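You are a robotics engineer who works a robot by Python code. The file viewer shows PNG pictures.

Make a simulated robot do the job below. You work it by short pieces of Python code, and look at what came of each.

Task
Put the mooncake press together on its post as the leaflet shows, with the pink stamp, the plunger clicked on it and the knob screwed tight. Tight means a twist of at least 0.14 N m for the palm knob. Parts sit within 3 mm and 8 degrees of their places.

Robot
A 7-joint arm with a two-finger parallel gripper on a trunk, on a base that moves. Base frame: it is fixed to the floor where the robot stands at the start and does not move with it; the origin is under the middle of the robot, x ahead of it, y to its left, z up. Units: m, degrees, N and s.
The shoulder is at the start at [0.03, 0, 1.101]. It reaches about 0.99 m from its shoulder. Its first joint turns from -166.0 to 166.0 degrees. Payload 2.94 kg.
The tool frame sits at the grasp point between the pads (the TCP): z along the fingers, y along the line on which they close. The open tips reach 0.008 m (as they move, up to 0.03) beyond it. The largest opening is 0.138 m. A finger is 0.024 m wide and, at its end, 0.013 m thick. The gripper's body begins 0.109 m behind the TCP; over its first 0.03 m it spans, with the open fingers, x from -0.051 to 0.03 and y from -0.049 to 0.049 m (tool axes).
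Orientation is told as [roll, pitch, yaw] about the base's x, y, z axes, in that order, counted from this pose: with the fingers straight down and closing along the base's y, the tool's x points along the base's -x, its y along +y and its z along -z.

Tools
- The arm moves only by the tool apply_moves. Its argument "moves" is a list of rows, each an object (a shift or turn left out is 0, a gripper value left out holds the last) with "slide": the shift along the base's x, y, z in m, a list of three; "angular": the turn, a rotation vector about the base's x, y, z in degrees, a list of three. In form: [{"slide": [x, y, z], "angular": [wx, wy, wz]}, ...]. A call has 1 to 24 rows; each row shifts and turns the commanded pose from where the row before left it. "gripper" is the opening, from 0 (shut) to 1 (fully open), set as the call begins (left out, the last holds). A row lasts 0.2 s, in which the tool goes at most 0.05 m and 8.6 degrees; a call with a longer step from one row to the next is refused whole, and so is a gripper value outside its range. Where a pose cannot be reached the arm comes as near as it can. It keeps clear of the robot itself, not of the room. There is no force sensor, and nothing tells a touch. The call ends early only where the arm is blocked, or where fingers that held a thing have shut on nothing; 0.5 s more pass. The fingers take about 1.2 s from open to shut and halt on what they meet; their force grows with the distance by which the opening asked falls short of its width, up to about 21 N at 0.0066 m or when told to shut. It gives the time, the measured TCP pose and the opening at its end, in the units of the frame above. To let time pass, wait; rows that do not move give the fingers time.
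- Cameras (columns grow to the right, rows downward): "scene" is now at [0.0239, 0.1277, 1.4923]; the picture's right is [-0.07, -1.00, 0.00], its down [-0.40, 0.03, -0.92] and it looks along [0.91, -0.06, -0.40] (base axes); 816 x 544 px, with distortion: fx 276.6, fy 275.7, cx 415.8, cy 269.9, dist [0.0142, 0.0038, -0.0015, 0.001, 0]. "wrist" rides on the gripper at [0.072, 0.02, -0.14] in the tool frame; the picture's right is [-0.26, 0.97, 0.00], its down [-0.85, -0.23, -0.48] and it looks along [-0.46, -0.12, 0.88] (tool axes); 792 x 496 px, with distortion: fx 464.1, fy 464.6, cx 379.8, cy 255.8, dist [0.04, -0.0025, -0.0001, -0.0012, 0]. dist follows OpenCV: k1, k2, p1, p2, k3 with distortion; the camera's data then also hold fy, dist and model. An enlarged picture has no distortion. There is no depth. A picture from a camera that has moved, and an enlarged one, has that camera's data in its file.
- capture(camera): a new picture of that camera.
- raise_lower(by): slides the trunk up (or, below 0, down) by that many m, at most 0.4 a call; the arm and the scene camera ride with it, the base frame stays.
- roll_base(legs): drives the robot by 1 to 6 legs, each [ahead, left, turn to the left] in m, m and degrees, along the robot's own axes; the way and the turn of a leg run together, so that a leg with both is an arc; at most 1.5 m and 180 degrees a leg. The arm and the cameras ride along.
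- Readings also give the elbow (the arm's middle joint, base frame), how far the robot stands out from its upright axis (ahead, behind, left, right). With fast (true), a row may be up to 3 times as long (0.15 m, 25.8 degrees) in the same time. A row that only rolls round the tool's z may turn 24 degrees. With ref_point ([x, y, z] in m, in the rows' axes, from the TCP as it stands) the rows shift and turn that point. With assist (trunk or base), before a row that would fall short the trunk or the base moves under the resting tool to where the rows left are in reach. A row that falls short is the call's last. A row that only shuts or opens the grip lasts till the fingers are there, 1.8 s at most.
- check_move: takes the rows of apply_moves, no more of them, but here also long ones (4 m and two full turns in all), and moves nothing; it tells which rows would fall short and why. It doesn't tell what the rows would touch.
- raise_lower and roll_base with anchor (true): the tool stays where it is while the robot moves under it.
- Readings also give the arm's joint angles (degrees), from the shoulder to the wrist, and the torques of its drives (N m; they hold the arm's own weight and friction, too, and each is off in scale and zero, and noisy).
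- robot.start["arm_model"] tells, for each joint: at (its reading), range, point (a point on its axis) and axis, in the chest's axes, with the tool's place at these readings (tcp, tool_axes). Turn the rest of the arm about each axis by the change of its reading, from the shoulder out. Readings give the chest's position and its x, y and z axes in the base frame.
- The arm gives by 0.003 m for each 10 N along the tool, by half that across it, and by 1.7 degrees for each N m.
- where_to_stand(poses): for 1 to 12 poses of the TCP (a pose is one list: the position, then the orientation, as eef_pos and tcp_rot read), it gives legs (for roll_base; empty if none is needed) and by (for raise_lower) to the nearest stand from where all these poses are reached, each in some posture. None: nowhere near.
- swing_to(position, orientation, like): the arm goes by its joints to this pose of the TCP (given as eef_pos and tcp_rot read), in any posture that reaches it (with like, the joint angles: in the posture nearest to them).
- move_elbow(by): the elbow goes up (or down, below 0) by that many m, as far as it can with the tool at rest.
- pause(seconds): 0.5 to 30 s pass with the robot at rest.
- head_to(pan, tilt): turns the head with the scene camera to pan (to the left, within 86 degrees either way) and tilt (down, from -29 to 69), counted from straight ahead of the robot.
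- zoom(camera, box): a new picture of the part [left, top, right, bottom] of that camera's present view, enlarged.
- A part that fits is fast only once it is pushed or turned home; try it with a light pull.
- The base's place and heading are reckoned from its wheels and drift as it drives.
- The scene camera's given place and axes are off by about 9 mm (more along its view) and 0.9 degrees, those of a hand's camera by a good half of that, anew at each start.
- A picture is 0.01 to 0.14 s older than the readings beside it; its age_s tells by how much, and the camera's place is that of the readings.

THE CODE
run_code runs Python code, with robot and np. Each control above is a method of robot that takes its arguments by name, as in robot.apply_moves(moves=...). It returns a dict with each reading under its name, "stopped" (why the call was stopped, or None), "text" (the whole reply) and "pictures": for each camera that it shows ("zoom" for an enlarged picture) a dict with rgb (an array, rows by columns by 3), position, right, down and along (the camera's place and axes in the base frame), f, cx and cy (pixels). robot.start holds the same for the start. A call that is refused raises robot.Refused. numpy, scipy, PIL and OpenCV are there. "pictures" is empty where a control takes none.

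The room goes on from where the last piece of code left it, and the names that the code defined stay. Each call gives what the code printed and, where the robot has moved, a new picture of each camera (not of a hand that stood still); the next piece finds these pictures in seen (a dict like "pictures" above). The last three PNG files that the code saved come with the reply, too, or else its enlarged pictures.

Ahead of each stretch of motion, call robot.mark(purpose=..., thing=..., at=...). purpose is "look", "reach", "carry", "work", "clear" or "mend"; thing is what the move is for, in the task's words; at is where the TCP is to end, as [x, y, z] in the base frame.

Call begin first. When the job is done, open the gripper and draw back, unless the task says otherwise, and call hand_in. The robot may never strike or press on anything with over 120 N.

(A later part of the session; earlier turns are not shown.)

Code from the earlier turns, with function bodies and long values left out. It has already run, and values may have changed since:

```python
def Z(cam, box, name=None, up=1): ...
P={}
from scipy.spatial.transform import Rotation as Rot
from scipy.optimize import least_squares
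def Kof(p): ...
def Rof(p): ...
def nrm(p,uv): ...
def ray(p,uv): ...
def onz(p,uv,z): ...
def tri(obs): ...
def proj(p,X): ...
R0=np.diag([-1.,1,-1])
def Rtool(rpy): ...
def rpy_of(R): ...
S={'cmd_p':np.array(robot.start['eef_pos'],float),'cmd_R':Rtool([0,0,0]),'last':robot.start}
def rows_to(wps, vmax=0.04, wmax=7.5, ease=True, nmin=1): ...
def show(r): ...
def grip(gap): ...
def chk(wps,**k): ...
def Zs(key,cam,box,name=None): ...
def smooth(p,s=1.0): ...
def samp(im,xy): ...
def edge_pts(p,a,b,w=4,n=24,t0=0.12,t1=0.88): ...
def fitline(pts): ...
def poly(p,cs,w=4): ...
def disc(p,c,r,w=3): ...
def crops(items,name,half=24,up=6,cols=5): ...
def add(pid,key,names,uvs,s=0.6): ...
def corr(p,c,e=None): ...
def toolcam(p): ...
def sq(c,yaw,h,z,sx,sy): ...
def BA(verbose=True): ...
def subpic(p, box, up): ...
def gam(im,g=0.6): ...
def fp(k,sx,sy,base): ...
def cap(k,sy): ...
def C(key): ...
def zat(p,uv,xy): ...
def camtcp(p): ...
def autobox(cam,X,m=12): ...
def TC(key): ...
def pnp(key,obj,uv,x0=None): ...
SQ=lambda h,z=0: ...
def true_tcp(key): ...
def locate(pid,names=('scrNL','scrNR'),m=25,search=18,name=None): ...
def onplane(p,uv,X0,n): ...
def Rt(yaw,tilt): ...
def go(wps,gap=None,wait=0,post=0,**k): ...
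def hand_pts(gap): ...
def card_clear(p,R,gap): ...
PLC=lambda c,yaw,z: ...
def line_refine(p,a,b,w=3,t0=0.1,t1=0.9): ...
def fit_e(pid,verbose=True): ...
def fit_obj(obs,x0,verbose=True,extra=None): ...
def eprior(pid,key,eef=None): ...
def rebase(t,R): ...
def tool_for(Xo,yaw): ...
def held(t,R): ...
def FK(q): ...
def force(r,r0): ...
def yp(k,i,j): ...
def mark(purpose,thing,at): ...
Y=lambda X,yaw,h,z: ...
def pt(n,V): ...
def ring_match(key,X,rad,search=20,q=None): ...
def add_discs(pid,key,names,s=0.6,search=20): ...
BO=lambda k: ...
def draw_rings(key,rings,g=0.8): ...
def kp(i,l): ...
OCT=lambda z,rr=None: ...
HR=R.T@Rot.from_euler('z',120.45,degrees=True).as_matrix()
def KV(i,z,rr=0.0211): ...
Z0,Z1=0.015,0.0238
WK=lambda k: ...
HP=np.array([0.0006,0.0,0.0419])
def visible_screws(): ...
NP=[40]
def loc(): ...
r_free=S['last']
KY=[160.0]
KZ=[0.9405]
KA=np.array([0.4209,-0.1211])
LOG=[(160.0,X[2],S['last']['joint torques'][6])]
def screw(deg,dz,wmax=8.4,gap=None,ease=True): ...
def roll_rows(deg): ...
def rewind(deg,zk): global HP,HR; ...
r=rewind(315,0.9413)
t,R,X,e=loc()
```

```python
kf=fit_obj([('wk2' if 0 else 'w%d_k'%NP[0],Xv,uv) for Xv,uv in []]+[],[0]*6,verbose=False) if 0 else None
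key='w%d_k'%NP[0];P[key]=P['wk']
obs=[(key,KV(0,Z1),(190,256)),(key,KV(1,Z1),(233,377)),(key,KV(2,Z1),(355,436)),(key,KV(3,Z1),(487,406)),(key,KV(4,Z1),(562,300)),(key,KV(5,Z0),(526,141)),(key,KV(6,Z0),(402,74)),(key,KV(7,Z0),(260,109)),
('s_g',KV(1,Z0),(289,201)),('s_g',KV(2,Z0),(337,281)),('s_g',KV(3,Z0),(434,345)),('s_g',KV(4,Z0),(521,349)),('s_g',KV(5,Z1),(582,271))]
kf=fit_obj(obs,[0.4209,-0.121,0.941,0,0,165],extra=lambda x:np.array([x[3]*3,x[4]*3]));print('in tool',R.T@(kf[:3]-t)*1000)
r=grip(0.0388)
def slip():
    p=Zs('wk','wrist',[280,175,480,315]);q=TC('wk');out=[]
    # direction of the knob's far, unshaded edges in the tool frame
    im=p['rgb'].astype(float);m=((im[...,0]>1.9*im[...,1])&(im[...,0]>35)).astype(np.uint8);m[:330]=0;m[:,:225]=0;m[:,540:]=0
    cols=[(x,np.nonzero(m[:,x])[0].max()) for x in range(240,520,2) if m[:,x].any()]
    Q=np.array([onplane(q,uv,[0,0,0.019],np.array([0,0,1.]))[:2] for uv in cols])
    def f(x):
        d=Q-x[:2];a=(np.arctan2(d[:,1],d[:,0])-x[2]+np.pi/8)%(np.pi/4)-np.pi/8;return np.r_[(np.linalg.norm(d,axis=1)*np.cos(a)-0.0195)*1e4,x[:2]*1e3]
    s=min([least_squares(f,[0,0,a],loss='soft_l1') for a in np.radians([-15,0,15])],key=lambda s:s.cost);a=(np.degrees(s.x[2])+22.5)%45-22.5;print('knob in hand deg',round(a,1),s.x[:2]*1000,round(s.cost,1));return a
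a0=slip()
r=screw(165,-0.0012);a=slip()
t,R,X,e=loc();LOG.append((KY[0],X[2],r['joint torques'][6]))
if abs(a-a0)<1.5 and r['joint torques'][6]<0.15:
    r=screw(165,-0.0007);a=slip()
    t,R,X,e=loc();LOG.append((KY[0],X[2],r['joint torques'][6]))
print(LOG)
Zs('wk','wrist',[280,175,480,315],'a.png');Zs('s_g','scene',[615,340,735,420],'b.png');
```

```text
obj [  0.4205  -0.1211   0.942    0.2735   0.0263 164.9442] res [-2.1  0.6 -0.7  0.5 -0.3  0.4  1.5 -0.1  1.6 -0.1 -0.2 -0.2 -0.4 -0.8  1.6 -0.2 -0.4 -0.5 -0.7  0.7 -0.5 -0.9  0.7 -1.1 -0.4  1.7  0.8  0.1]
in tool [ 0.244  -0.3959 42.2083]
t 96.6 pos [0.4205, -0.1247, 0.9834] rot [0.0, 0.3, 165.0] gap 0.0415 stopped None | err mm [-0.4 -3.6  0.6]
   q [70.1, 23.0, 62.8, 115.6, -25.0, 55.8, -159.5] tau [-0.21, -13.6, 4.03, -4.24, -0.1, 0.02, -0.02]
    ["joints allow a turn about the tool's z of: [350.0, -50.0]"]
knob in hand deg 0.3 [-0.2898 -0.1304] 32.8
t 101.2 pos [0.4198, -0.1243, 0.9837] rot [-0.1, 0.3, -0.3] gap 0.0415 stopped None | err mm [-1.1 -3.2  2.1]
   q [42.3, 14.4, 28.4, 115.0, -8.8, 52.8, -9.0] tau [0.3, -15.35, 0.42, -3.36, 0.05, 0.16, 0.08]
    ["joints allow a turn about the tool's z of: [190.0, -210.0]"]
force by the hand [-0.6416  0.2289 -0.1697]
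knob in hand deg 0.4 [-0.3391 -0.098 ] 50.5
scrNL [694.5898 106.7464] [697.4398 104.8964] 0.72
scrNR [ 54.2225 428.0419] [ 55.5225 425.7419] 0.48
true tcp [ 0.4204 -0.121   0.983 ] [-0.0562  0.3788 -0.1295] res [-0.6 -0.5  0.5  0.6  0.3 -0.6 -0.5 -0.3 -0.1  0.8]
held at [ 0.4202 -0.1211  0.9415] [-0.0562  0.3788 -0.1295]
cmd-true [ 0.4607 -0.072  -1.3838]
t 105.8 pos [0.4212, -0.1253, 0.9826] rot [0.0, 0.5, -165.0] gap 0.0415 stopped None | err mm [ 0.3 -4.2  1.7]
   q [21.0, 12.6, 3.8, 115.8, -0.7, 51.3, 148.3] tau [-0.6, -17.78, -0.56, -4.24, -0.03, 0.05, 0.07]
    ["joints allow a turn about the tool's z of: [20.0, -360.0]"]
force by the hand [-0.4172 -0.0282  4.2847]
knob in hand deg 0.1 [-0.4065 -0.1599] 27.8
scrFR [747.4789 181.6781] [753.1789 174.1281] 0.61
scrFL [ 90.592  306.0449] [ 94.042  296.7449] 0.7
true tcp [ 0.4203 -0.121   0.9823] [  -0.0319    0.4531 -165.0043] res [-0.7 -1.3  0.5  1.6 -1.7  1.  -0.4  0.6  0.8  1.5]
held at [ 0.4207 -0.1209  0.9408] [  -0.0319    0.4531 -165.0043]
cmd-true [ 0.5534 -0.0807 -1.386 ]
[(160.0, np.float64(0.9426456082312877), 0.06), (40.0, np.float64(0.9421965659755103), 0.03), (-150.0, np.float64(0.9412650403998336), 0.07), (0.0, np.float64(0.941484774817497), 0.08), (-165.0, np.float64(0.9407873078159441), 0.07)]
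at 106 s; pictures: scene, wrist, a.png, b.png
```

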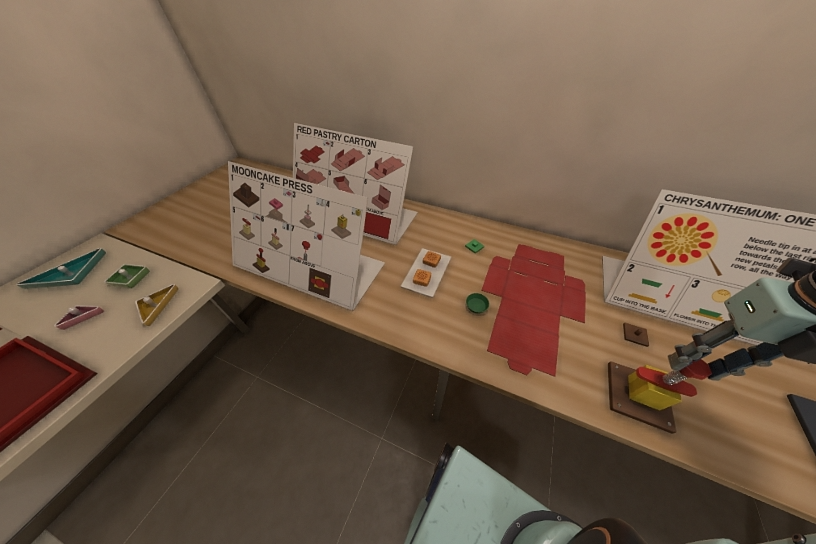

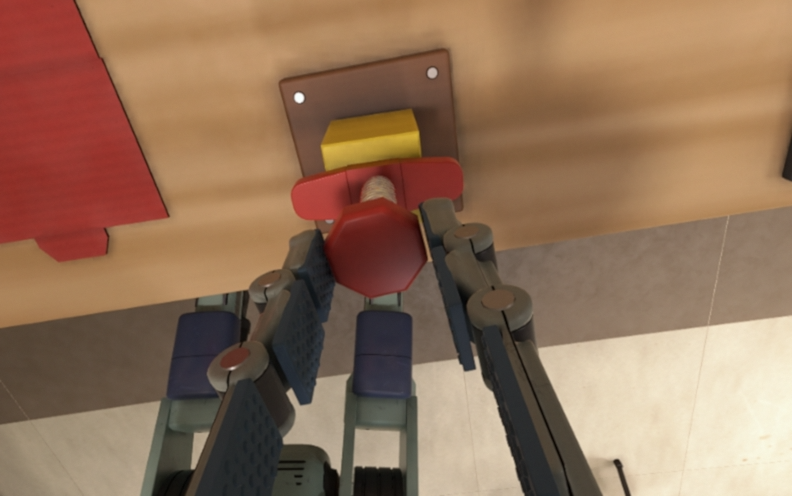

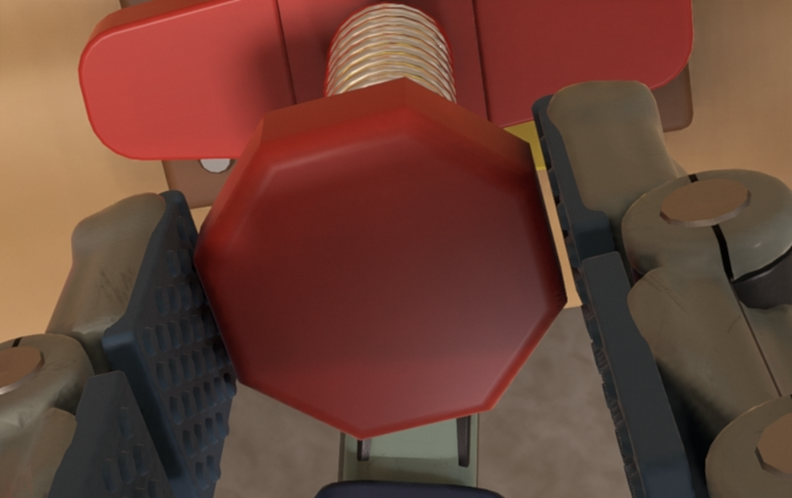

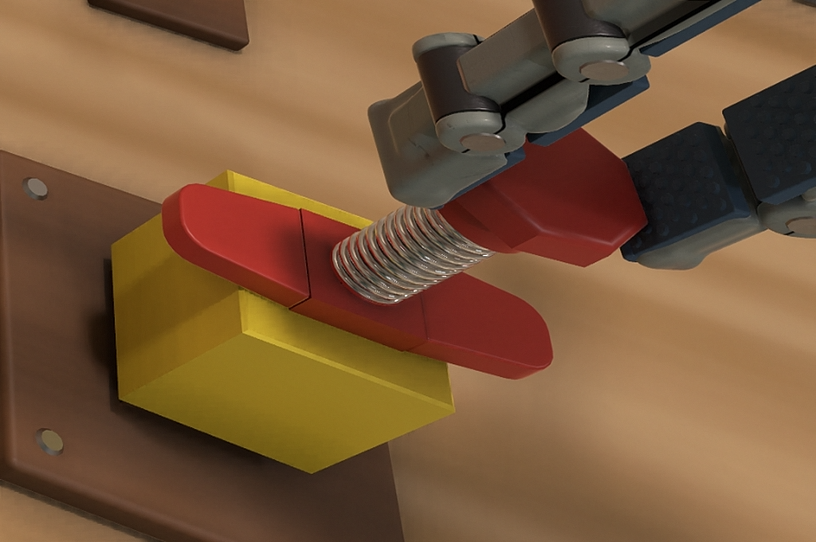

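```python
r=rewind(315,0.9400)
t,R,X,e=loc()
Zs('wk','wrist',[280,175,480,315],'a.png');Zs('s_g','scene',[650,340,735,400],'b.png');
```

```text
t 109.9 pos [0.4211, -0.1257, 0.9829] rot [0.0, 0.4, 150.2] gap 0.0535 stopped None | err mm [ 0.2 -4.6  1.4]
   q [67.0, 21.0, 58.3, 115.8, -22.1, 54.5, -147.6] tau [-0.62, -13.18, 3.55, -4.42, -0.13, 0.1, 0.01]
    ["joints allow a turn about the tool's z of: [340.0, -60.0]"]
scrNR [726.507  324.2203] [731.207  314.6703] 0.51
scrFR [342.5456  35.3829] [344.8456  26.2329] 0.7
scrFL [ 91.0206 432.7239] [ 94.3206 426.4239] 0.66
true tcp [ 0.4203 -0.1212  0.9827] [  0.005    0.3989 150.2199] res [-1.   2.   1.5 -0.2 -0.9 -1.5 -1.1  2.5 -0.2  0.9  0.7 -2.4]
held at [ 0.4205 -0.1213  0.9412] [  0.005    0.3989 150.2199]
cmd-true [ 0.6129  0.0915 -1.1858]
at 110 s; pictures: scene, wrist, a.png, b.png
```

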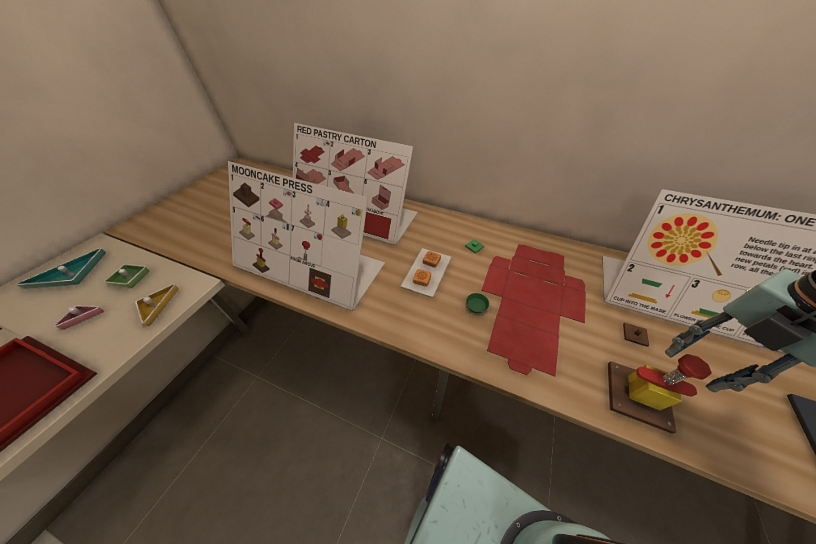

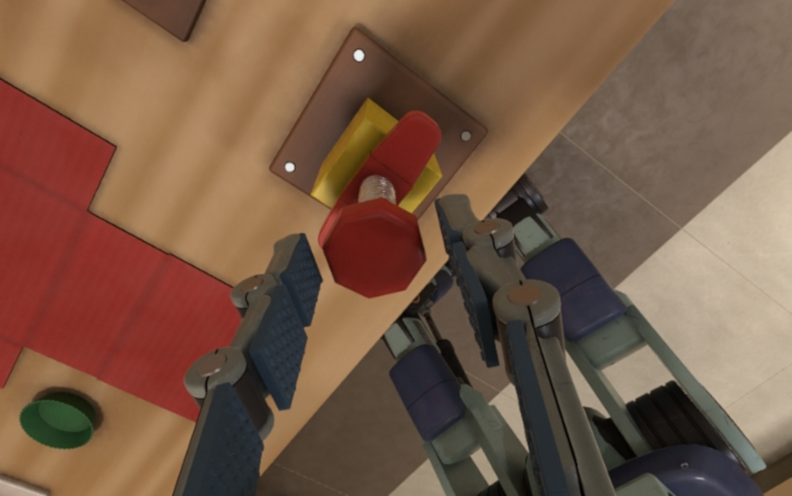

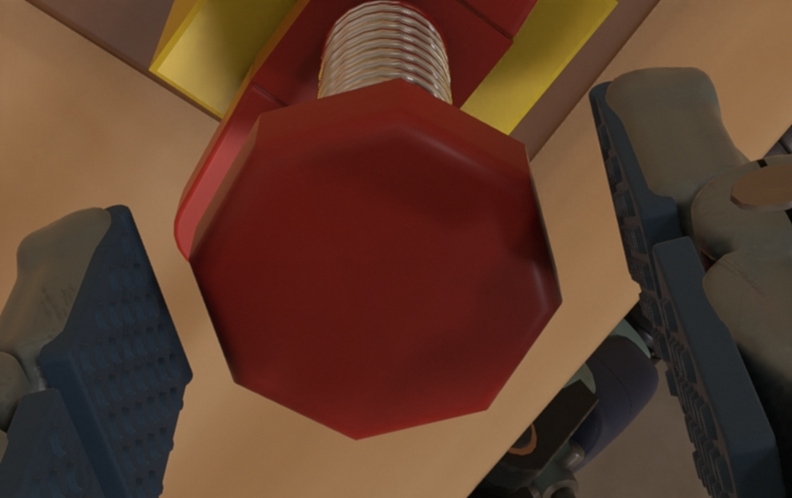

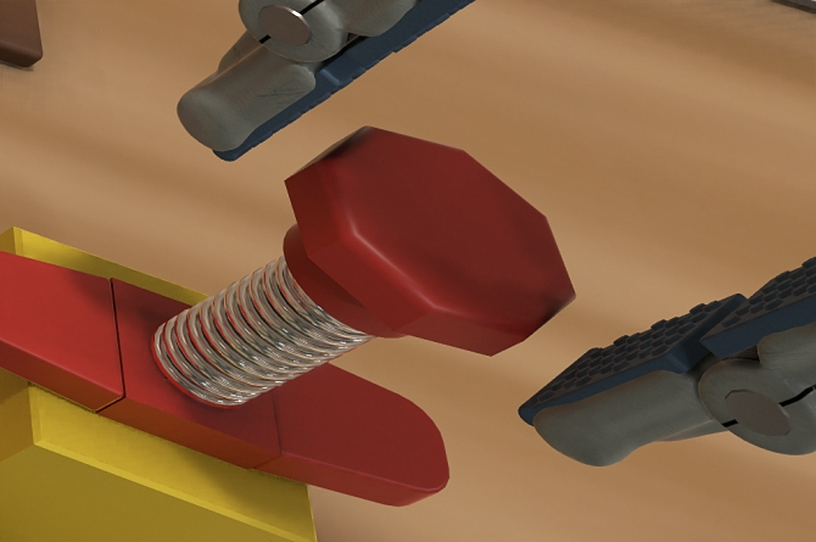

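```python
r=grip(0.0395);a0=slip()
for k in range(3):
    r=screw(108,-0.0005);a=slip()
    t,R,X,e=loc();LOG.append((KY[0],X[2],r['joint torques'][6]))
    if abs(a-a0)>1.5 or r['joint torques'][6]>0.15: break
print(LOG[-3:])
Zs('wk','wrist',[280,175,480,315],'a.png');Zs('s_g','scene',[615,340,735,420],'b.png');
```

```text
t 110.5 pos [0.4212, -0.1255, 0.983] rot [0.0, 0.4, 149.7] gap 0.0419 stopped None | err mm [ 0.3 -4.4  1.5]
   q [66.8, 20.9, 58.2, 115.7, -22.1, 54.5, -147.1] tau [-0.22, -13.45, 3.48, -4.3, -0.12, 0.07, -0.06]
    ["joints allow a turn about the tool's z of: [340.0, -60.0]"]
knob in hand deg -0.3 [-0.2733 -0.0937] 32.2
t 113.7 pos [0.4215, -0.1251, 0.9825] rot [0.0, 0.3, 42.0] gap 0.0419 stopped None | err mm [ 0.6 -4.   1.5]
   q [49.0, 15.6, 36.3, 115.1, -11.7, 53.0, -48.6] tau [0.0, -15.64, 1.06, -4.39, 0.02, 0.08, 0.1]
    ["joints allow a turn about the tool's z of: [230.0, -170.0]"]
force by the hand [-0.2671  0.2045  1.8364]
knob in hand deg -0.3 [-0.2918 -0.0628] 24.8
scrNL [639.1695 173.5052] [635.7195 171.6552] 0.62
scrNR [221.1439  40.0542] [216.9939  37.0542] 0.48
scrFR [124.9293 446.6291] [120.2293 444.4791] 0.55
true tcp [ 0.421  -0.1206  0.9824] [ 0.1118  0.2924 41.955 ] res [-0.3 -0.7 -0.3  0.4  1.   0.4  0.2  1.5 -0.5  0.6 -0.1  1. ]
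held at [ 0.4208 -0.1207  0.9409] [ 0.1118  0.2924 41.955 ]
cmd-true [-0.1131 -0.4812 -1.3915]
t 116.9 pos [0.4215, -0.1257, 0.9824] rot [0.2, 0.5, -66.5] gap 0.0419 stopped None | err mm [ 0.6 -4.6  1.9]
   q [32.5, 13.5, 16.7, 115.1, -4.3, 52.3, 52.9] tau [-0.36, -17.16, -0.06, -4.49, -0.03, -0.05, 0.08]
    ["joints allow a turn about the tool's z of: [120.0, -280.0]"]
force by the hand [ 0.043  -0.1508  3.4438]
knob in hand deg -0.2 [-0.2505 -0.076 ] 30.3
scrNL [ 68.8714 282.1934] [ 72.8714 286.3434] 0.59
scrFL [723.9804 263.6654] [728.6804 270.3654] 0.63
true tcp [ 0.4208 -0.1216  0.9822] [  0.0452   0.5045 -66.3565] res [ 0.3  1.6 -0.5 -1.8 -1.1  0.9 -0.9  0.4  0.7  1.6]
held at [ 0.4207 -0.1212  0.9407] [  0.0452   0.5045 -66.3565]
cmd-true [ 0.0659  0.4779 -1.6732]
t 119.9 pos [0.4213, -0.1252, 0.9823] rot [0.1, 0.6, -174.2] gap 0.0419 stopped None | err mm [ 0.4 -4.1  2.3]
   q [19.6, 12.5, 2.3, 115.8, -0.4, 51.2, 157.1] tau [-0.3, -17.36, -0.67, -4.55, -0.07, -0.04, 0.04]
    ["joints allow a turn about the tool's z of: [20.0, -360.0]"]
force by the hand [-0.1309 -0.3804  4.0707]
knob in hand deg -0.1 [-0.2491 -0.0638] 39.5
scrFR [749.269 120.995] [757.419 111.295] 0.63
scrFL [ 99.0345 360.9038] [105.7345 350.9038] 0.68
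true tcp [ 0.4202 -0.1211  0.9819] [  -0.044    0.533 -174.077] res [-0.3 -0.5  0.2  0.8 -1.6  1.8  0.3  0.9  0.7  0.6]
held at [ 0.4206 -0.121   0.9404] [  -0.044    0.533 -174.077]
cmd-true [ 0.6728 -0.0459 -1.8951]
[(42.0, np.float64(0.9408921646557479), 0.1), (-66.0, np.float64(0.9406748054983538), 0.08), (-174.0, np.float64(0.9403969080281671), 0.04)]
at 120 s; pictures: scene, wrist, a.png, b.png
```

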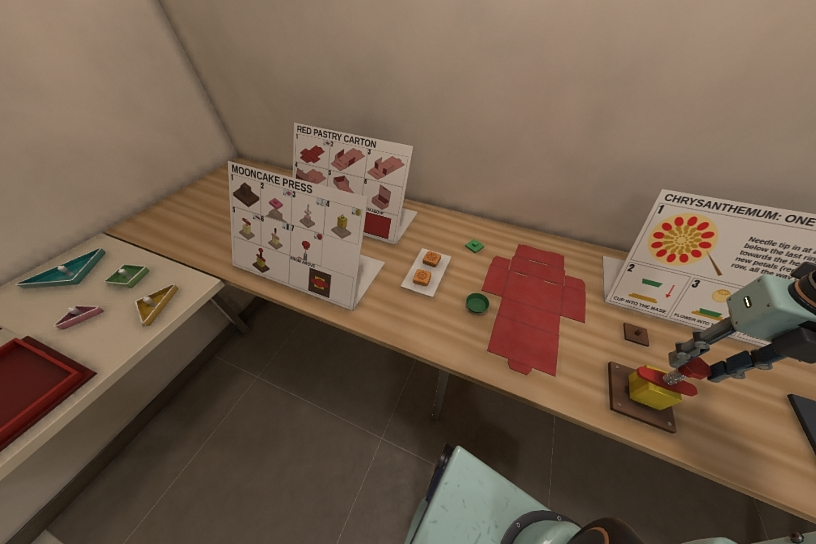

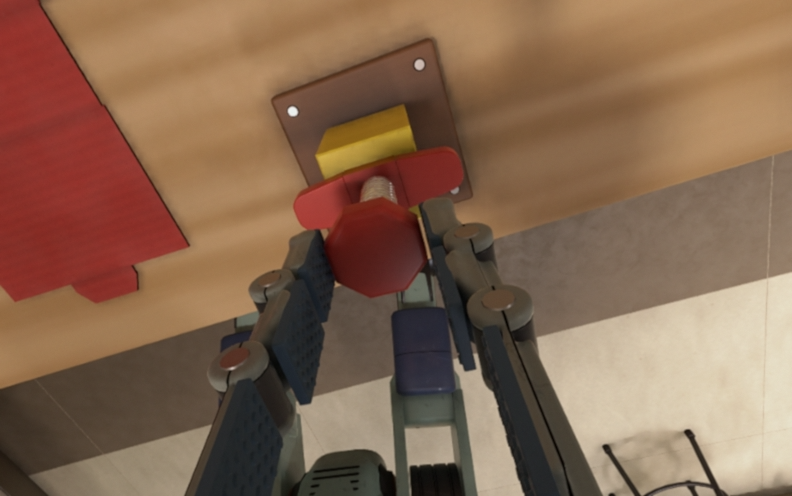

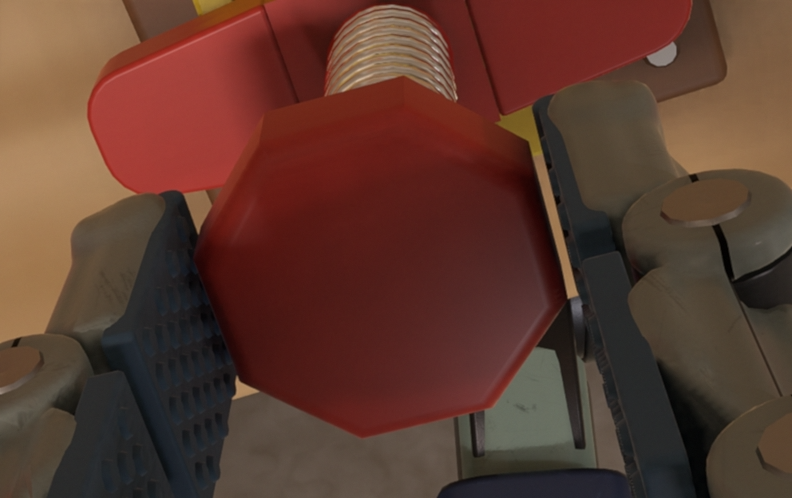

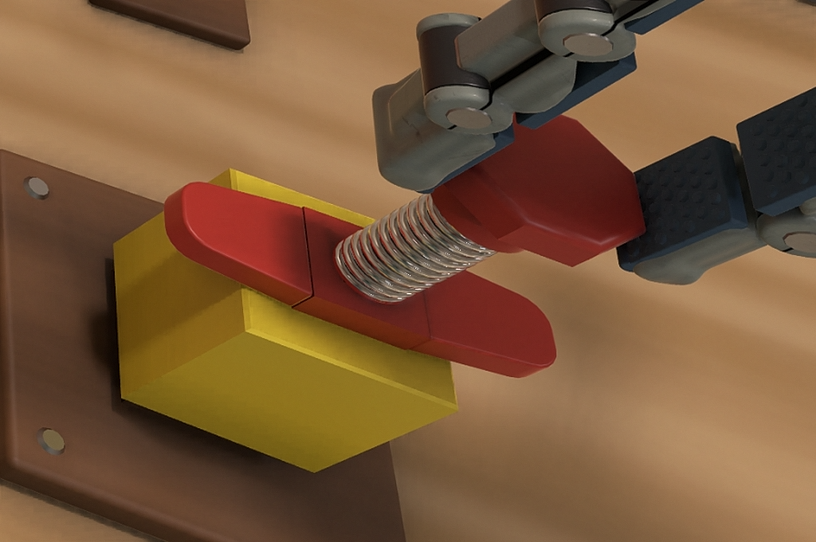

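```python
r=screw(4,-0.0015,wmax=2.5,ease=False)
t,R,X,e=loc()
Zs('s_g','scene',[615,340,735,420],'c.png');
r=rewind(315,KZ[0])
t,R,X,e=loc()
Zs('wk','wrist',[280,175,480,315],'a.png');Zs('s_g','scene',[650,340,735,400],'b.png');
```

```text
t 120.7 pos [0.4195, -0.1244, 0.9819] rot [0.0, 0.5, -178.3] gap 0.0419 stopped None | err mm [-1.4 -3.3  3.4]
   q [19.0, 12.5, 1.7, 115.8, -0.3, 51.2, 161.2] tau [-0.65, -17.42, -0.72, -4.46, 0.04, 0.0, 0.07]
    ["joints allow a turn about the tool's z of: [10.0, -360.0]"]
force by the hand [-0.1283  0.1589  4.1306]
scrFR [745.9342  82.2467] [751.0842  81.7967] 0.65
scrFL [ 99.7084 378.7736] [102.1584 375.7736] 0.68
true tcp [ 0.4202 -0.1209  0.9814] [  -0.0408    0.5328 -178.1581] res [-1.2 -1.8  1.2  1.9 -0.1  0.9 -0.6  0.6  0.1  2.3]
held at [ 0.4206 -0.1209  0.9399] [  -0.0408    0.5328 -178.1581]
cmd-true [ 0.6931 -0.1833 -2.9126]
t 124.7 pos [0.4194, -0.1249, 0.9815] rot [-0.2, 0.4, 137.1] gap 0.054 stopped None | err mm [-1.5 -3.8  3. ]
   q [64.3, 20.0, 54.9, 115.8, -20.4, 53.8, -136.0] tau [0.05, -13.89, 3.33, -4.47, -0.14, 0.05, -0.02]
    ["joints allow a turn about the tool's z of: [330.0, -70.0]"]
scrNR [673.5316 203.8976] [673.9816 199.8976] 0.46
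scrFR [261.139   27.1527] [260.589   26.0027] 0.68
scrFL [123.9059 434.2049] [126.2059 433.3549] 0.66
true tcp [ 0.4202 -0.1212  0.9813] [ -0.0312   0.412  137.0247] res [ 0.   2.7  1.8 -1.2 -2.1 -1.4 -0.2  0.5  0.8  0.1  0.4 -3. ]
held at [ 0.4204 -0.1214  0.9398] [ -0.0312   0.412  137.0247]
cmd-true [ 0.7239  0.1121 -2.7863]
at 125 s; pictures: scene, wrist, c.png, a.png, b.png
```

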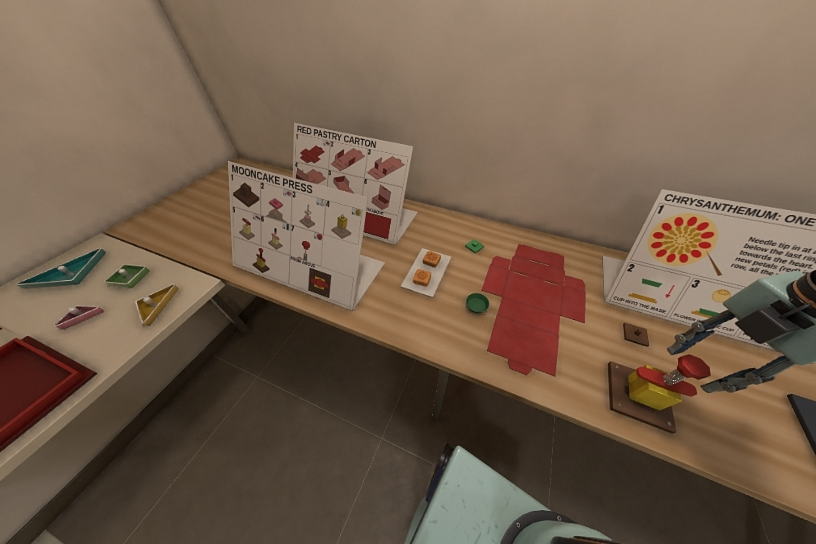

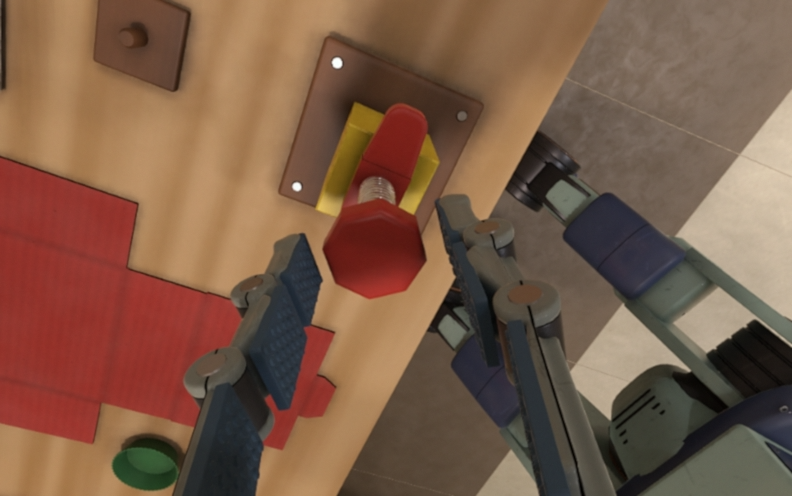

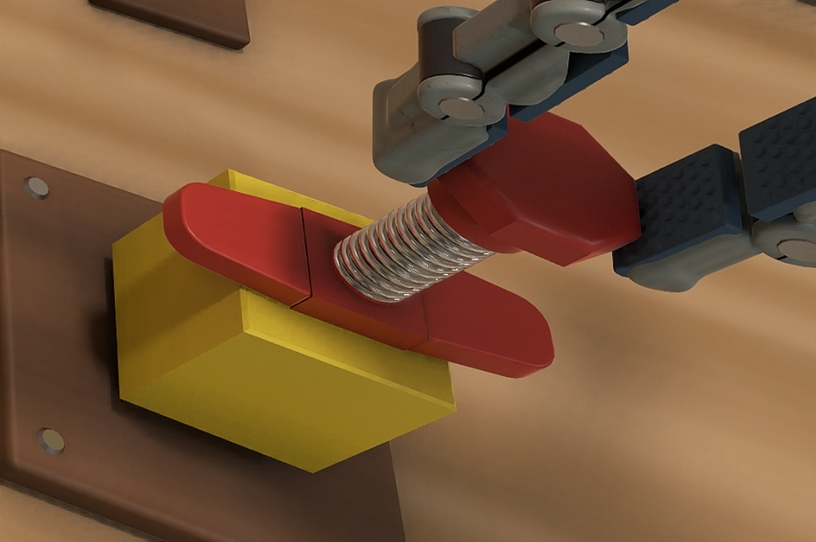

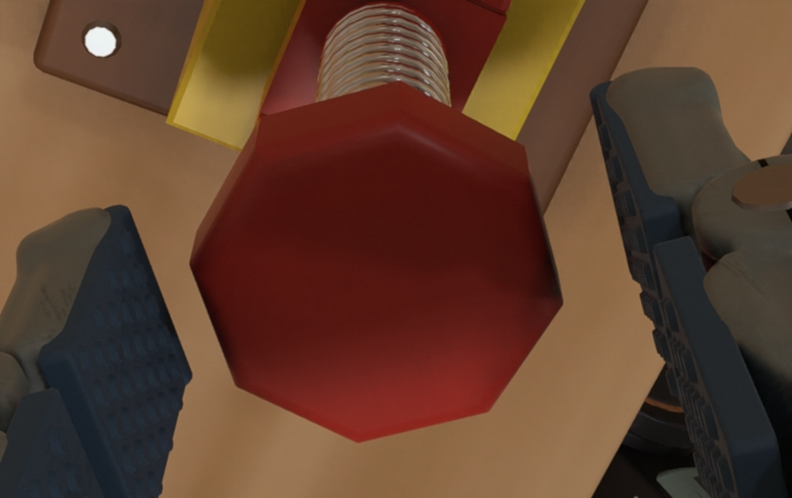

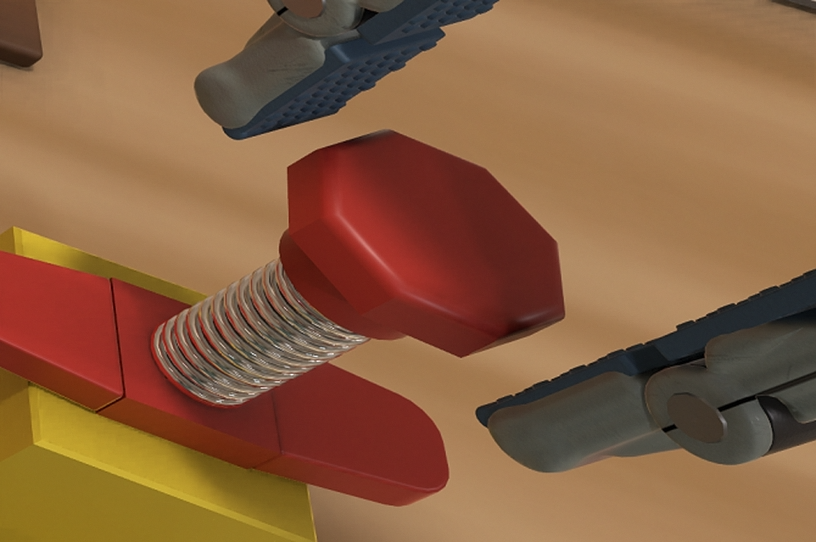

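```python
key='w%d_k'%NP[0];P[key]=P['wk']
obs=[(key,KV(0,Z1),(190,264)),(key,KV(1,Z1),(235,385)),(key,KV(2,Z1),(358,442)),(key,KV(3,Z1),(489,411)),(key,KV(4,Z1),(564,303)),(key,KV(5,Z0),(525,146)),(key,KV(6,Z0),(399,81)),(key,KV(7,Z0),(258,117)),
('s_g',KV(1,Z0),(287,168)),('s_g',KV(2,Z0),(291,237)),('s_g',KV(3,Z0),(362,315)),('s_g',KV(4,Z0),(461,358)),('s_g',KV(5,Z1),(566,317))]
kf=fit_obj(obs,[0.4209,-0.121,0.939,0,0,137],extra=lambda x:np.array([x[3]*3,x[4]*3]));print('in tool',R.T@(kf[:3]-t)*1000)
KZ[0]=X[2];S['cmd_p']=tool_for([KA[0],KA[1],KZ[0]],KY[0])[0]
def housing():
    Zs('s_h','scene',[615,340,735,420]);p=P['s_h']
    l1=fitline(edge_pts(p,(119,400),(312,473),7));l2=fitline(edge_pts(p,(112,246),(119,400),7))
    A=[onz(C('s_h'),(x,-(l1[0]*x+l1[2])/l1[1]),0.8206) for x in (119,312)];d=A[0]-A[1];y=np.degrees(np.arctan2(d[1],d[0]))-90;print('housing yaw',round(y,2));return y
r=grip(0.0395);a0=slip();housing()
for k,dg in enumerate((90,40,40,40,40,40)):
    r=screw(dg,-0.0012 if k==0 else -0.0004);a=slip();housing()
    t,R,X,e=loc();LOG.append((KY[0],X[2],r['joint torques'][6]))
    if abs(a-a0)>1.5 or r['joint torques'][6]>0.15: break
Zs('wk','wrist',[280,175,480,315],'a.png');Zs('s_g','scene',[615,340,735,420],'b.png');
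```

```text
obj [  0.4206  -0.1209   0.9397   0.1599   0.0844 137.7901] res [-2.3  1.3 -1.   0.5 -0.5  0.8  2.  -0.2  0.7  0.9 -0.1 -1.1  0.3 -2.1  1.6 -0.7 -0.5 -0.7 -1.6 -0.9 -0.5  0.6  1.4 -0.1 -0.4  0.9  0.5  0.3]
in tool [-0.2057 -0.4718 41.5972]
t 125.3 pos [0.4196, -0.1249, 0.9814] rot [-0.1, 0.5, 136.8] gap 0.0417 stopped None | err mm [-1.3  -3.8   0.11]
   q [64.2, 19.9, 54.8, 115.8, -20.3, 53.8, -135.6] tau [-0.27, -13.69, 3.1, -4.34, -0.16, 0.07, -0.08]
    ["joints allow a turn about the tool's z of: [330.0, -70.0]"]
knob in hand deg -0.5 [-0.9936 -0.199 ] 21.6
housing yaw 8.43
t 128.1 pos [0.421, -0.1243, 0.981] rot [0.0, 0.3, 46.6] gap 0.0417 stopped None | err mm [ 0.1  -3.2   0.91]
   q [49.1, 15.7, 36.4, 115.4, -12.0, 52.6, -53.0] tau [-0.59, -14.89, 0.92, -3.92, -0.03, 0.03, 0.08]
    ["joints allow a turn about the tool's z of: [240.0, -160.0]"]
force by the hand [-0.0668  0.1394 -0.2055]
knob in hand deg -0.6 [-0.9797 -0.133 ] 19.5
housing yaw 8.42
scrNL [651.7198 211.3587] [650.0198 211.2087] 0.62
scrNR [240.2263  38.3326] [238.5263  37.0326] 0.46
scrFR [105.9565 444.4506] [103.5565 442.9006] 0.55
true tcp [ 0.4208 -0.1211  0.9807] [ 0.0433  0.2449 46.8131] res [-0.2 -1.1 -0.3  0.2  0.7  1.  -0.1  0.7 -0.   0.2 -0.1  1.2]
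held at [ 0.4206 -0.1212  0.9392] [ 0.0433  0.2449 46.8131]
cmd-true [ 0.1477 -0.0405 -0.6462]
t 129.7 pos [0.421, -0.1242, 0.9809] rot [-0.1, 0.2, 6.4] gap 0.0417 stopped None | err mm [ 0.1  -3.1   1.21]
   q [42.6, 14.6, 28.7, 115.3, -9.0, 52.2, -15.6] tau [-0.63, -15.52, 0.68, -3.83, 0.04, -0.07, 0.09]
    ["joints allow a turn about the tool's z of: [200.0, -200.0]"]
force by the hand [0.2563 0.3255 0.1453]
knob in hand deg -0.6 [-0.9081 -0.1949] 24.2
housing yaw 8.39
scrNL [693.7875 142.8254] [693.9375 146.3754] 0.69
scrNR [ 48.4465 372.4794] [ 46.9965 373.7794] 0.48
true tcp [ 0.4206 -0.1207  0.9804] [-0.1088  0.1406  6.6184] res [-0.8 -1.5  0.9  1.5 -0.4  0.1 -0.7 -0.1  0.2  1.7]
held at [ 0.4206 -0.1208  0.9389] [-0.1088  0.1406  6.6184]
cmd-true [ 0.2569 -0.3787 -0.6648]
t 131.2 pos [0.4211, -0.1241, 0.9807] rot [0.0, 0.1, -33.5] gap 0.0417 stopped None | err mm [ 0.2  -3.    1.41]
   q [36.4, 13.9, 21.5, 115.4, -6.4, 51.9, 22.0] tau [-0.58, -15.96, 0.23, -3.95, 0.04, -0.12, 0.07]
    ["joints allow a turn about the tool's z of: [160.0, -240.0]"]
force by the hand [0.3957 0.1902 0.7879]
knob in hand deg -0.8 [-0.9101 -0.2307] 35.5
housing yaw 8.38
scrNL [301.9231  65.3249] [306.6231  65.4749] 0.66
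scrNR [ 86.9854 463.5971] [ 89.2854 462.0471] 0.5
scrFL [691.4847 319.4165] [694.1847 321.2665] 0.61
true tcp [ 0.4208 -0.1209  0.9803] [ -0.0417   0.0556 -33.3195] res [-1.7  0.1  1.3  2.1  0.4 -2.2 -0.9 -0.6  0.4 -0.6  0.6  2.6]
held at [ 0.4207 -0.1209  0.9388] [ -0.0417   0.0556 -33.3195]
cmd-true [ 0.1158 -0.2481 -1.0427]
t 132.6 pos [0.4195, -0.1239, 0.9803] rot [0.2, 0.3, -73.2] gap 0.0417 stopped None | err mm [-1.4  -2.8   1.41]
   q [32.8, 13.5, 17.1, 115.5, -4.5, 51.7, 59.8] tau [0.67, -15.96, -0.73, -3.5, -0.16, 0.21, 0.05]
    ["joints allow a turn about the tool's z of: [120.0, -280.0]"]
force by the hand [-1.0858 -0.7789  1.0888]
knob in hand deg -0.8 [-1.0581 -0.2255] 20.9
housing yaw 8.36
scrNL [ 80.2162 331.023 ] [ 80.3662 326.023 ] 0.58
scrFL [731.3838 230.6008] [732.6838 230.4508] 0.63
true tcp [ 0.4201 -0.1211  0.9799] [  0.2861   0.3386 -73.031 ] res [ 0.6  3.4 -0.6 -3.3 -0.2 -0.5 -0.  -0.3  0.5  3.3]
held at [ 0.4203 -0.1208  0.9384] [  0.2861   0.3386 -73.031 ]
cmd-true [ 0.7679  0.017  -0.9888]
t 134.2 pos [0.4195, -0.1238, 0.9798] rot [0.1, 0.4, -113.4] gap 0.0417 stopped None | err mm [-1.4  -2.7   1.31]
   q [26.8, 13.1, 10.4, 115.6, -2.7, 51.4, 98.5] tau [-0.61, -16.03, -0.56, -3.48, -0.01, 0.09, 0.06]
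    ["joints allow a turn about the tool's z of: [80.0, -320.0]"]
force by the hand [-0.4486  0.0706  0.9252]
knob in hand deg -1.5 [-1.251  -0.2914] 19.1
housing yaw 8.39
scrNL [ 69.9858 457.2127] [ 67.1358 454.3627] 0.57
scrFR [752.1452 415.0268] [749.6952 416.8768] 0.51
scrFL [385.9755  65.917 ] [385.4255  65.367 ] 0.69
true tcp [ 0.4202 -0.1206  0.9796] [   0.2159    0.192  -113.229 ] res [ 1.2  3.   0.6 -2.8 -1.6 -0.1  0.3 -0.4  0.1  0.2  0.4  3.7]
held at [ 0.4204 -0.1205  0.9381] [   0.2159    0.192  -113.229 ]
cmd-true [ 0.6625 -0.484  -1.0842]
t 135.6 pos [0.4206, -0.1246, 0.9808] rot [0.2, 0.4, -153.1] gap 0.0417 stopped None | err mm [-0.3  -3.5   2.71]
   q [21.1, 12.8, 4.0, 115.9, -0.9, 51.0, 136.4] tau [-0.48, -15.91, -1.04, -3.35, -0.02, 0.14, 0.06]
    ["joints allow a turn about the tool's z of: [40.0, -360.0]"]
force by the hand [-0.6689 -0.023   0.8546]
knob in hand deg -1.4 [-1.2671 -0.2859] 25.5
housing yaw 8.5
scrFR [745.8249 257.989 ] [749.1249 253.839 ] 0.57
scrFL [ 91.1583 235.0543] [ 92.4583 227.9043] 0.71
true tcp [ 0.4202 -0.1209  0.9794] [   0.0794    0.4146 -152.9019] res [-0.5 -1.9  0.4  2.  -1.4  0.2 -0.9  0.4  0.6  1.9]
held at [ 0.4205 -0.1208  0.9379] [   0.0794    0.4146 -152.9019]
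cmd-true [ 0.6853 -0.1945 -1.3162]
at 136 s; pictures: scene, wrist, a.png, b.png
```

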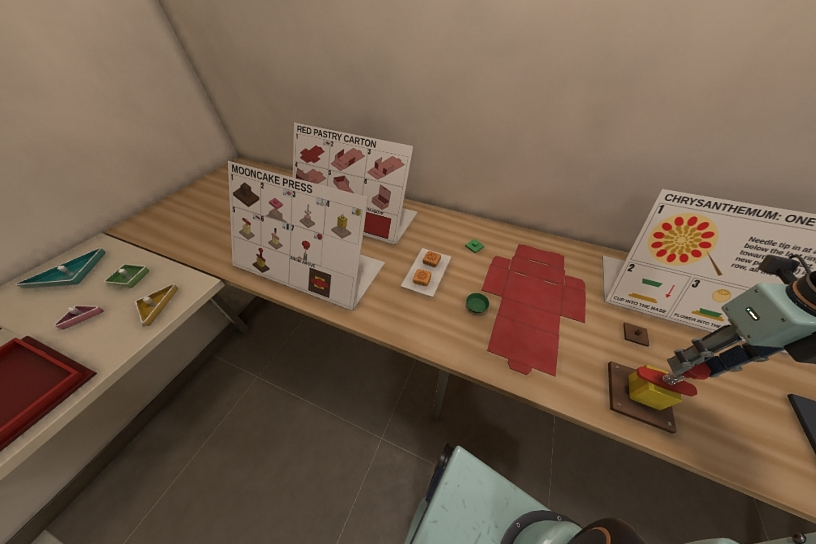

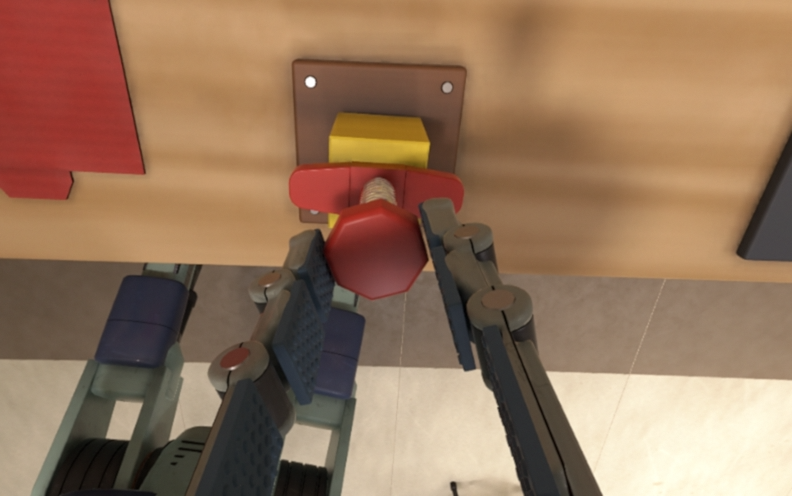

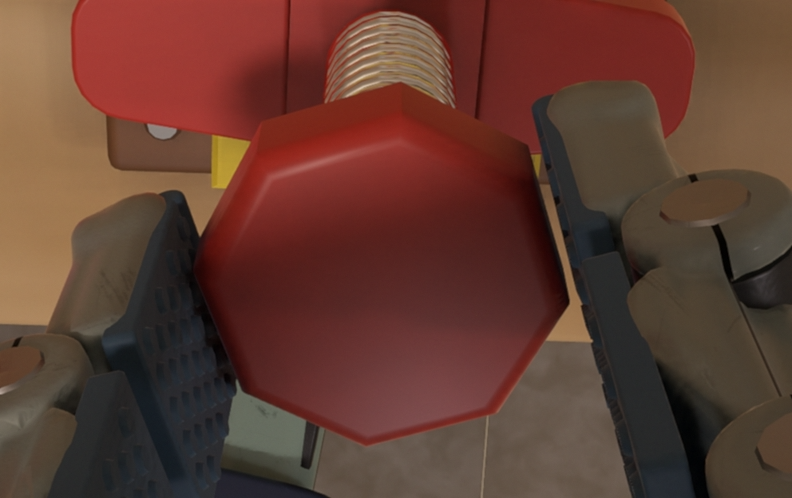

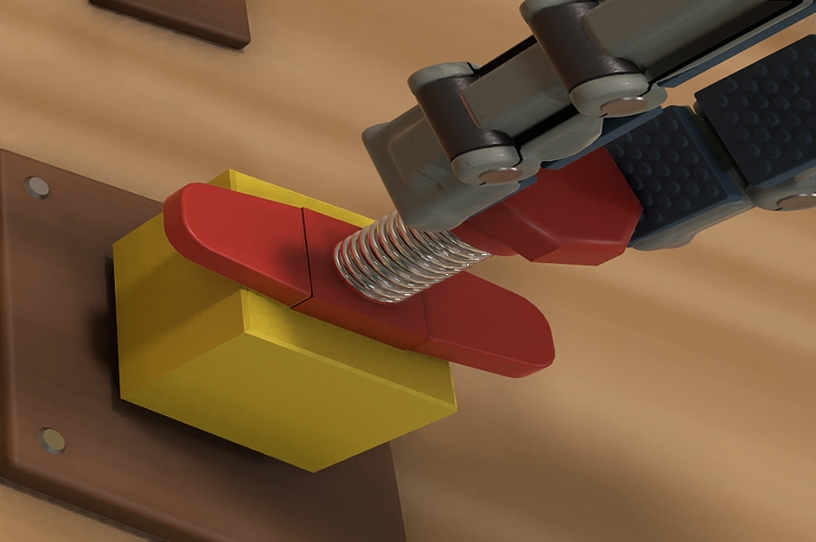

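```python
r=rewind(315,KZ[0])
t,R,X,e=loc();KZ[0]=X[2];S['cmd_p']=tool_for([KA[0],KA[1],KZ[0]],KY[0])[0]
Zs('s_g','scene',[650,340,735,400],'c.png')
r=grip(0.0393);a0=slip();housing()
for k,dg in enumerate((150,40,40,40,50)):
    r=screw(dg,-0.0014 if k==0 else -0.0004);a=slip();housing()
    t,R,X,e=loc();LOG.append((KY[0],X[2],r['joint torques'][6]))
    if abs(a-a0)>2 or r['joint torques'][6]>0.15: break
Zs('wk','wrist',[280,175,480,315],'a.png');Zs('s_g','scene',[615,340,735,420],'b.png');
```

```text
t 139.6 pos [0.4208, -0.1249, 0.978] rot [0.2, 0.1, 161.9] gap 0.0532 stopped None | err mm [-0.1  -3.8  -0.09]
   q [68.7, 23.2, 61.2, 115.9, -25.2, 55.0, -156.3] tau [-0.53, -14.02, 3.72, -4.24, -0.02, 0.03, 0.0]
    ["joints allow a turn about the tool's z of: [350.0, -50.0]"]
scrFR [599.1624  35.6891] [592.7124  24.9891] 0.7
scrFL [218.6032 422.8655] [215.7532 415.5655] 0.68
true tcp [ 0.4201 -0.1213  0.9778] [  0.2181   0.232  161.8394] res [ 2.6  1.9 -2.6 -1.7 -2.6  0.1  1.1  0.   1.1 -2.3]
held at [ 0.4202 -0.1215  0.9363] [  0.2181   0.232  161.8394]
cmd-true [0.8401 0.1805 0.277 ]
t 140.3 pos [0.4209, -0.1248, 0.978] rot [0.2, 0.1, 161.9] gap 0.0415 stopped None | err mm [ 0.   -3.7   0.19]
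   q [68.6, 23.1, 61.2, 115.9, -25.2, 55.0, -156.3] tau [-0.54, -14.52, 3.81, -4.1, -0.17, 0.07, -0.08]
    ["joints allow a turn about the tool's z of: [350.0, -50.0]"]
knob in hand deg -1.7 [-1.7661 -0.5347] 17.3
housing yaw 8.48
t 144.4 pos [0.4209, -0.1254, 0.9774] rot [-0.1, 0.1, 11.9] gap 0.0415 stopped None | err mm [ 0.   -4.3   0.99]
   q [44.0, 15.1, 30.3, 115.6, -9.7, 51.7, -20.4] tau [-0.47, -15.45, 0.71, -3.53, 0.03, 0.02, 0.01]
    ["joints allow a turn about the tool's z of: [200.0, -200.0]"]
force by the hand [-0.1005  0.3147 -0.2314]
knob in hand deg -1.8 [-1.8019 -0.5603] 14.2
housing yaw 8.39
scrNL [703.886  174.1745] [705.486  178.0245] 0.67
scrNR [ 50.9405 334.0253] [ 48.3905 325.7253] 0.47
true tcp [ 0.421  -0.1212  0.9772] [-0.1174  0.0415 12.4117] res [-2.3 -8.1  2.3  8.4  0.4 -0.  -0.6 -1.1 -0.3  8.5]
held at [ 0.421  -0.1213  0.9357] [-0.1174  0.0415 12.4117]
cmd-true [-0.1136  0.1165 -0.8198]
t 146.0 pos [0.4208, -0.1256, 0.9771] rot [-0.1, 0.2, -27.9] gap 0.0415 stopped None | err mm [-0.1  -4.5   1.09]
   q [37.5, 14.4, 22.8, 115.5, -7.2, 51.7, 17.2] tau [-0.54, -15.41, -0.11, -3.56, -0.12, 0.09, 0.08]
    ["joints allow a turn about the tool's z of: [160.0, -240.0]"]
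force by the hand [-0.4513 -0.3143  0.0296]
knob in hand deg -1.7 [-1.892 -0.602] 13.5
housing yaw 8.4
scrNL [335.7142  66.382 ] [336.0142  69.382 ] 0.67
scrNR [ 68.9103 460.3108] [ 68.9103 462.6108] 0.51
scrFL [712.5333 370.4483] [712.3833 373.2983] 0.61
true tcp [ 0.421 -0.121  0.977] [ -0.2139   0.1775 -27.9462] res [-0.3 -0.1  0.3  0.2  0.1 -0.3 -0.6  0.5 -0.2  0.2  0.3  0.4]
held at [ 0.4208 -0.1211  0.9355] [ -0.2139   0.1775 -27.9462]
cmd-true [-0.1111 -0.0577 -1.0283]
t 147.5 pos [0.4207, -0.1257, 0.977] rot [-0.3, 0.2, -68.1] gap 0.0415 stopped None | err mm [-0.2  -4.6   1.39]
   q [31.4, 13.9, 15.8, 115.4, -4.8, 51.5, 55.0] tau [-0.51, -16.09, -0.27, -3.65, 0.0, 0.11, 0.03]
    ["joints allow a turn about the tool's z of: [120.0, -280.0]"]
force by the hand [-0.4867  0.1302  1.2704]
knob in hand deg -1.6 [-1.9289 -0.5723] 13.8
housing yaw 8.39
scrNL [ 74.6441 289.7484] [ 81.6441 287.7484] 0.59
scrFL [728.9899 252.2996] [736.6899 257.1496] 0.63
true tcp [ 0.4203 -0.1214  0.9768] [ -0.1266   0.1326 -67.8214] res [ 0.3  4.6 -0.5 -4.6 -1.6  0.1 -0.3 -0.1  1.3  4.4]
held at [ 0.4202 -0.1213  0.9353] [ -0.1266   0.1326 -67.8214]
cmd-true [ 0.5525  0.2549 -1.2146]
t 148.9 pos [0.4204, -0.125, 0.9761] rot [-0.1, 0.1, -108.2] gap 0.0415 stopped None | err mm [-0.5  -3.9   0.89]
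   q [28.8, 13.7, 12.7, 115.6, -3.7, 51.2, 94.0] tau [-0.23, -15.95, -0.79, -3.52, -0.08, 0.07, 0.05]
    ["joints allow a turn about the tool's z of: [80.0, -320.0]"]
force by the hand [-0.4733 -0.3599  0.7422]
knob in hand deg -2.0 [-2.0683 -0.6298] 13.7
housing yaw 8.39
scrNL [ 67.5777 436.4006] [ 67.7277 435.4006] 0.57
scrFR [751.4287 457.7   ] [749.7287 462.    ] 0.5
scrFL [421.7659  75.1943] [424.0659  78.4943] 0.69
true tcp [ 0.4205 -0.1214  0.9763] [  -0.1507    0.0751 -107.8963] res [ 1.   3.5  1.6 -2.8 -2.4 -0.7  0.3  0.8  1.   0.6  0.5  4.4]
held at [ 0.4204 -0.1214  0.9348] [  -0.1507    0.0751 -107.8963]
cmd-true [ 0.4141  0.3401 -1.1309]
t 150.7 pos [0.4205, -0.1239, 0.9765] rot [0.0, 0.4, -158.3] gap 0.0415 stopped None | err mm [-0.4  -2.8   1.69]
   q [21.4, 13.2, 4.3, 116.1, -0.9, 50.5, 141.5] tau [-0.11, -16.21, -1.15, -3.31, -0.01, 0.1, 0.09]
    ["joints allow a turn about the tool's z of: [30.0, -360.0]"]
force by the hand [-0.5945 -0.1511  0.9979]
knob in hand deg -2.2 [-2.3464 -0.7306] 13.1
housing yaw 8.43
scrFR [760.0686 224.5098] [762.9186 214.9598] 0.59
scrFL [ 98.8865 263.9318] [ 99.0365 253.0818] 0.7
true tcp [ 0.4199 -0.1214  0.9758] [  -0.0948    0.4135 -158.1058] res [-0.6 -0.9  0.5  1.1 -2.2  0.1 -0.8  0.2  0.9  1. ]
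held at [ 0.4202 -0.1212  0.9343] [  -0.0948    0.4135 -158.1058]
cmd-true [ 0.9528  0.3146 -1.0335]
at 151 s; pictures: scene, wrist, c.png, a.png, b.png
```

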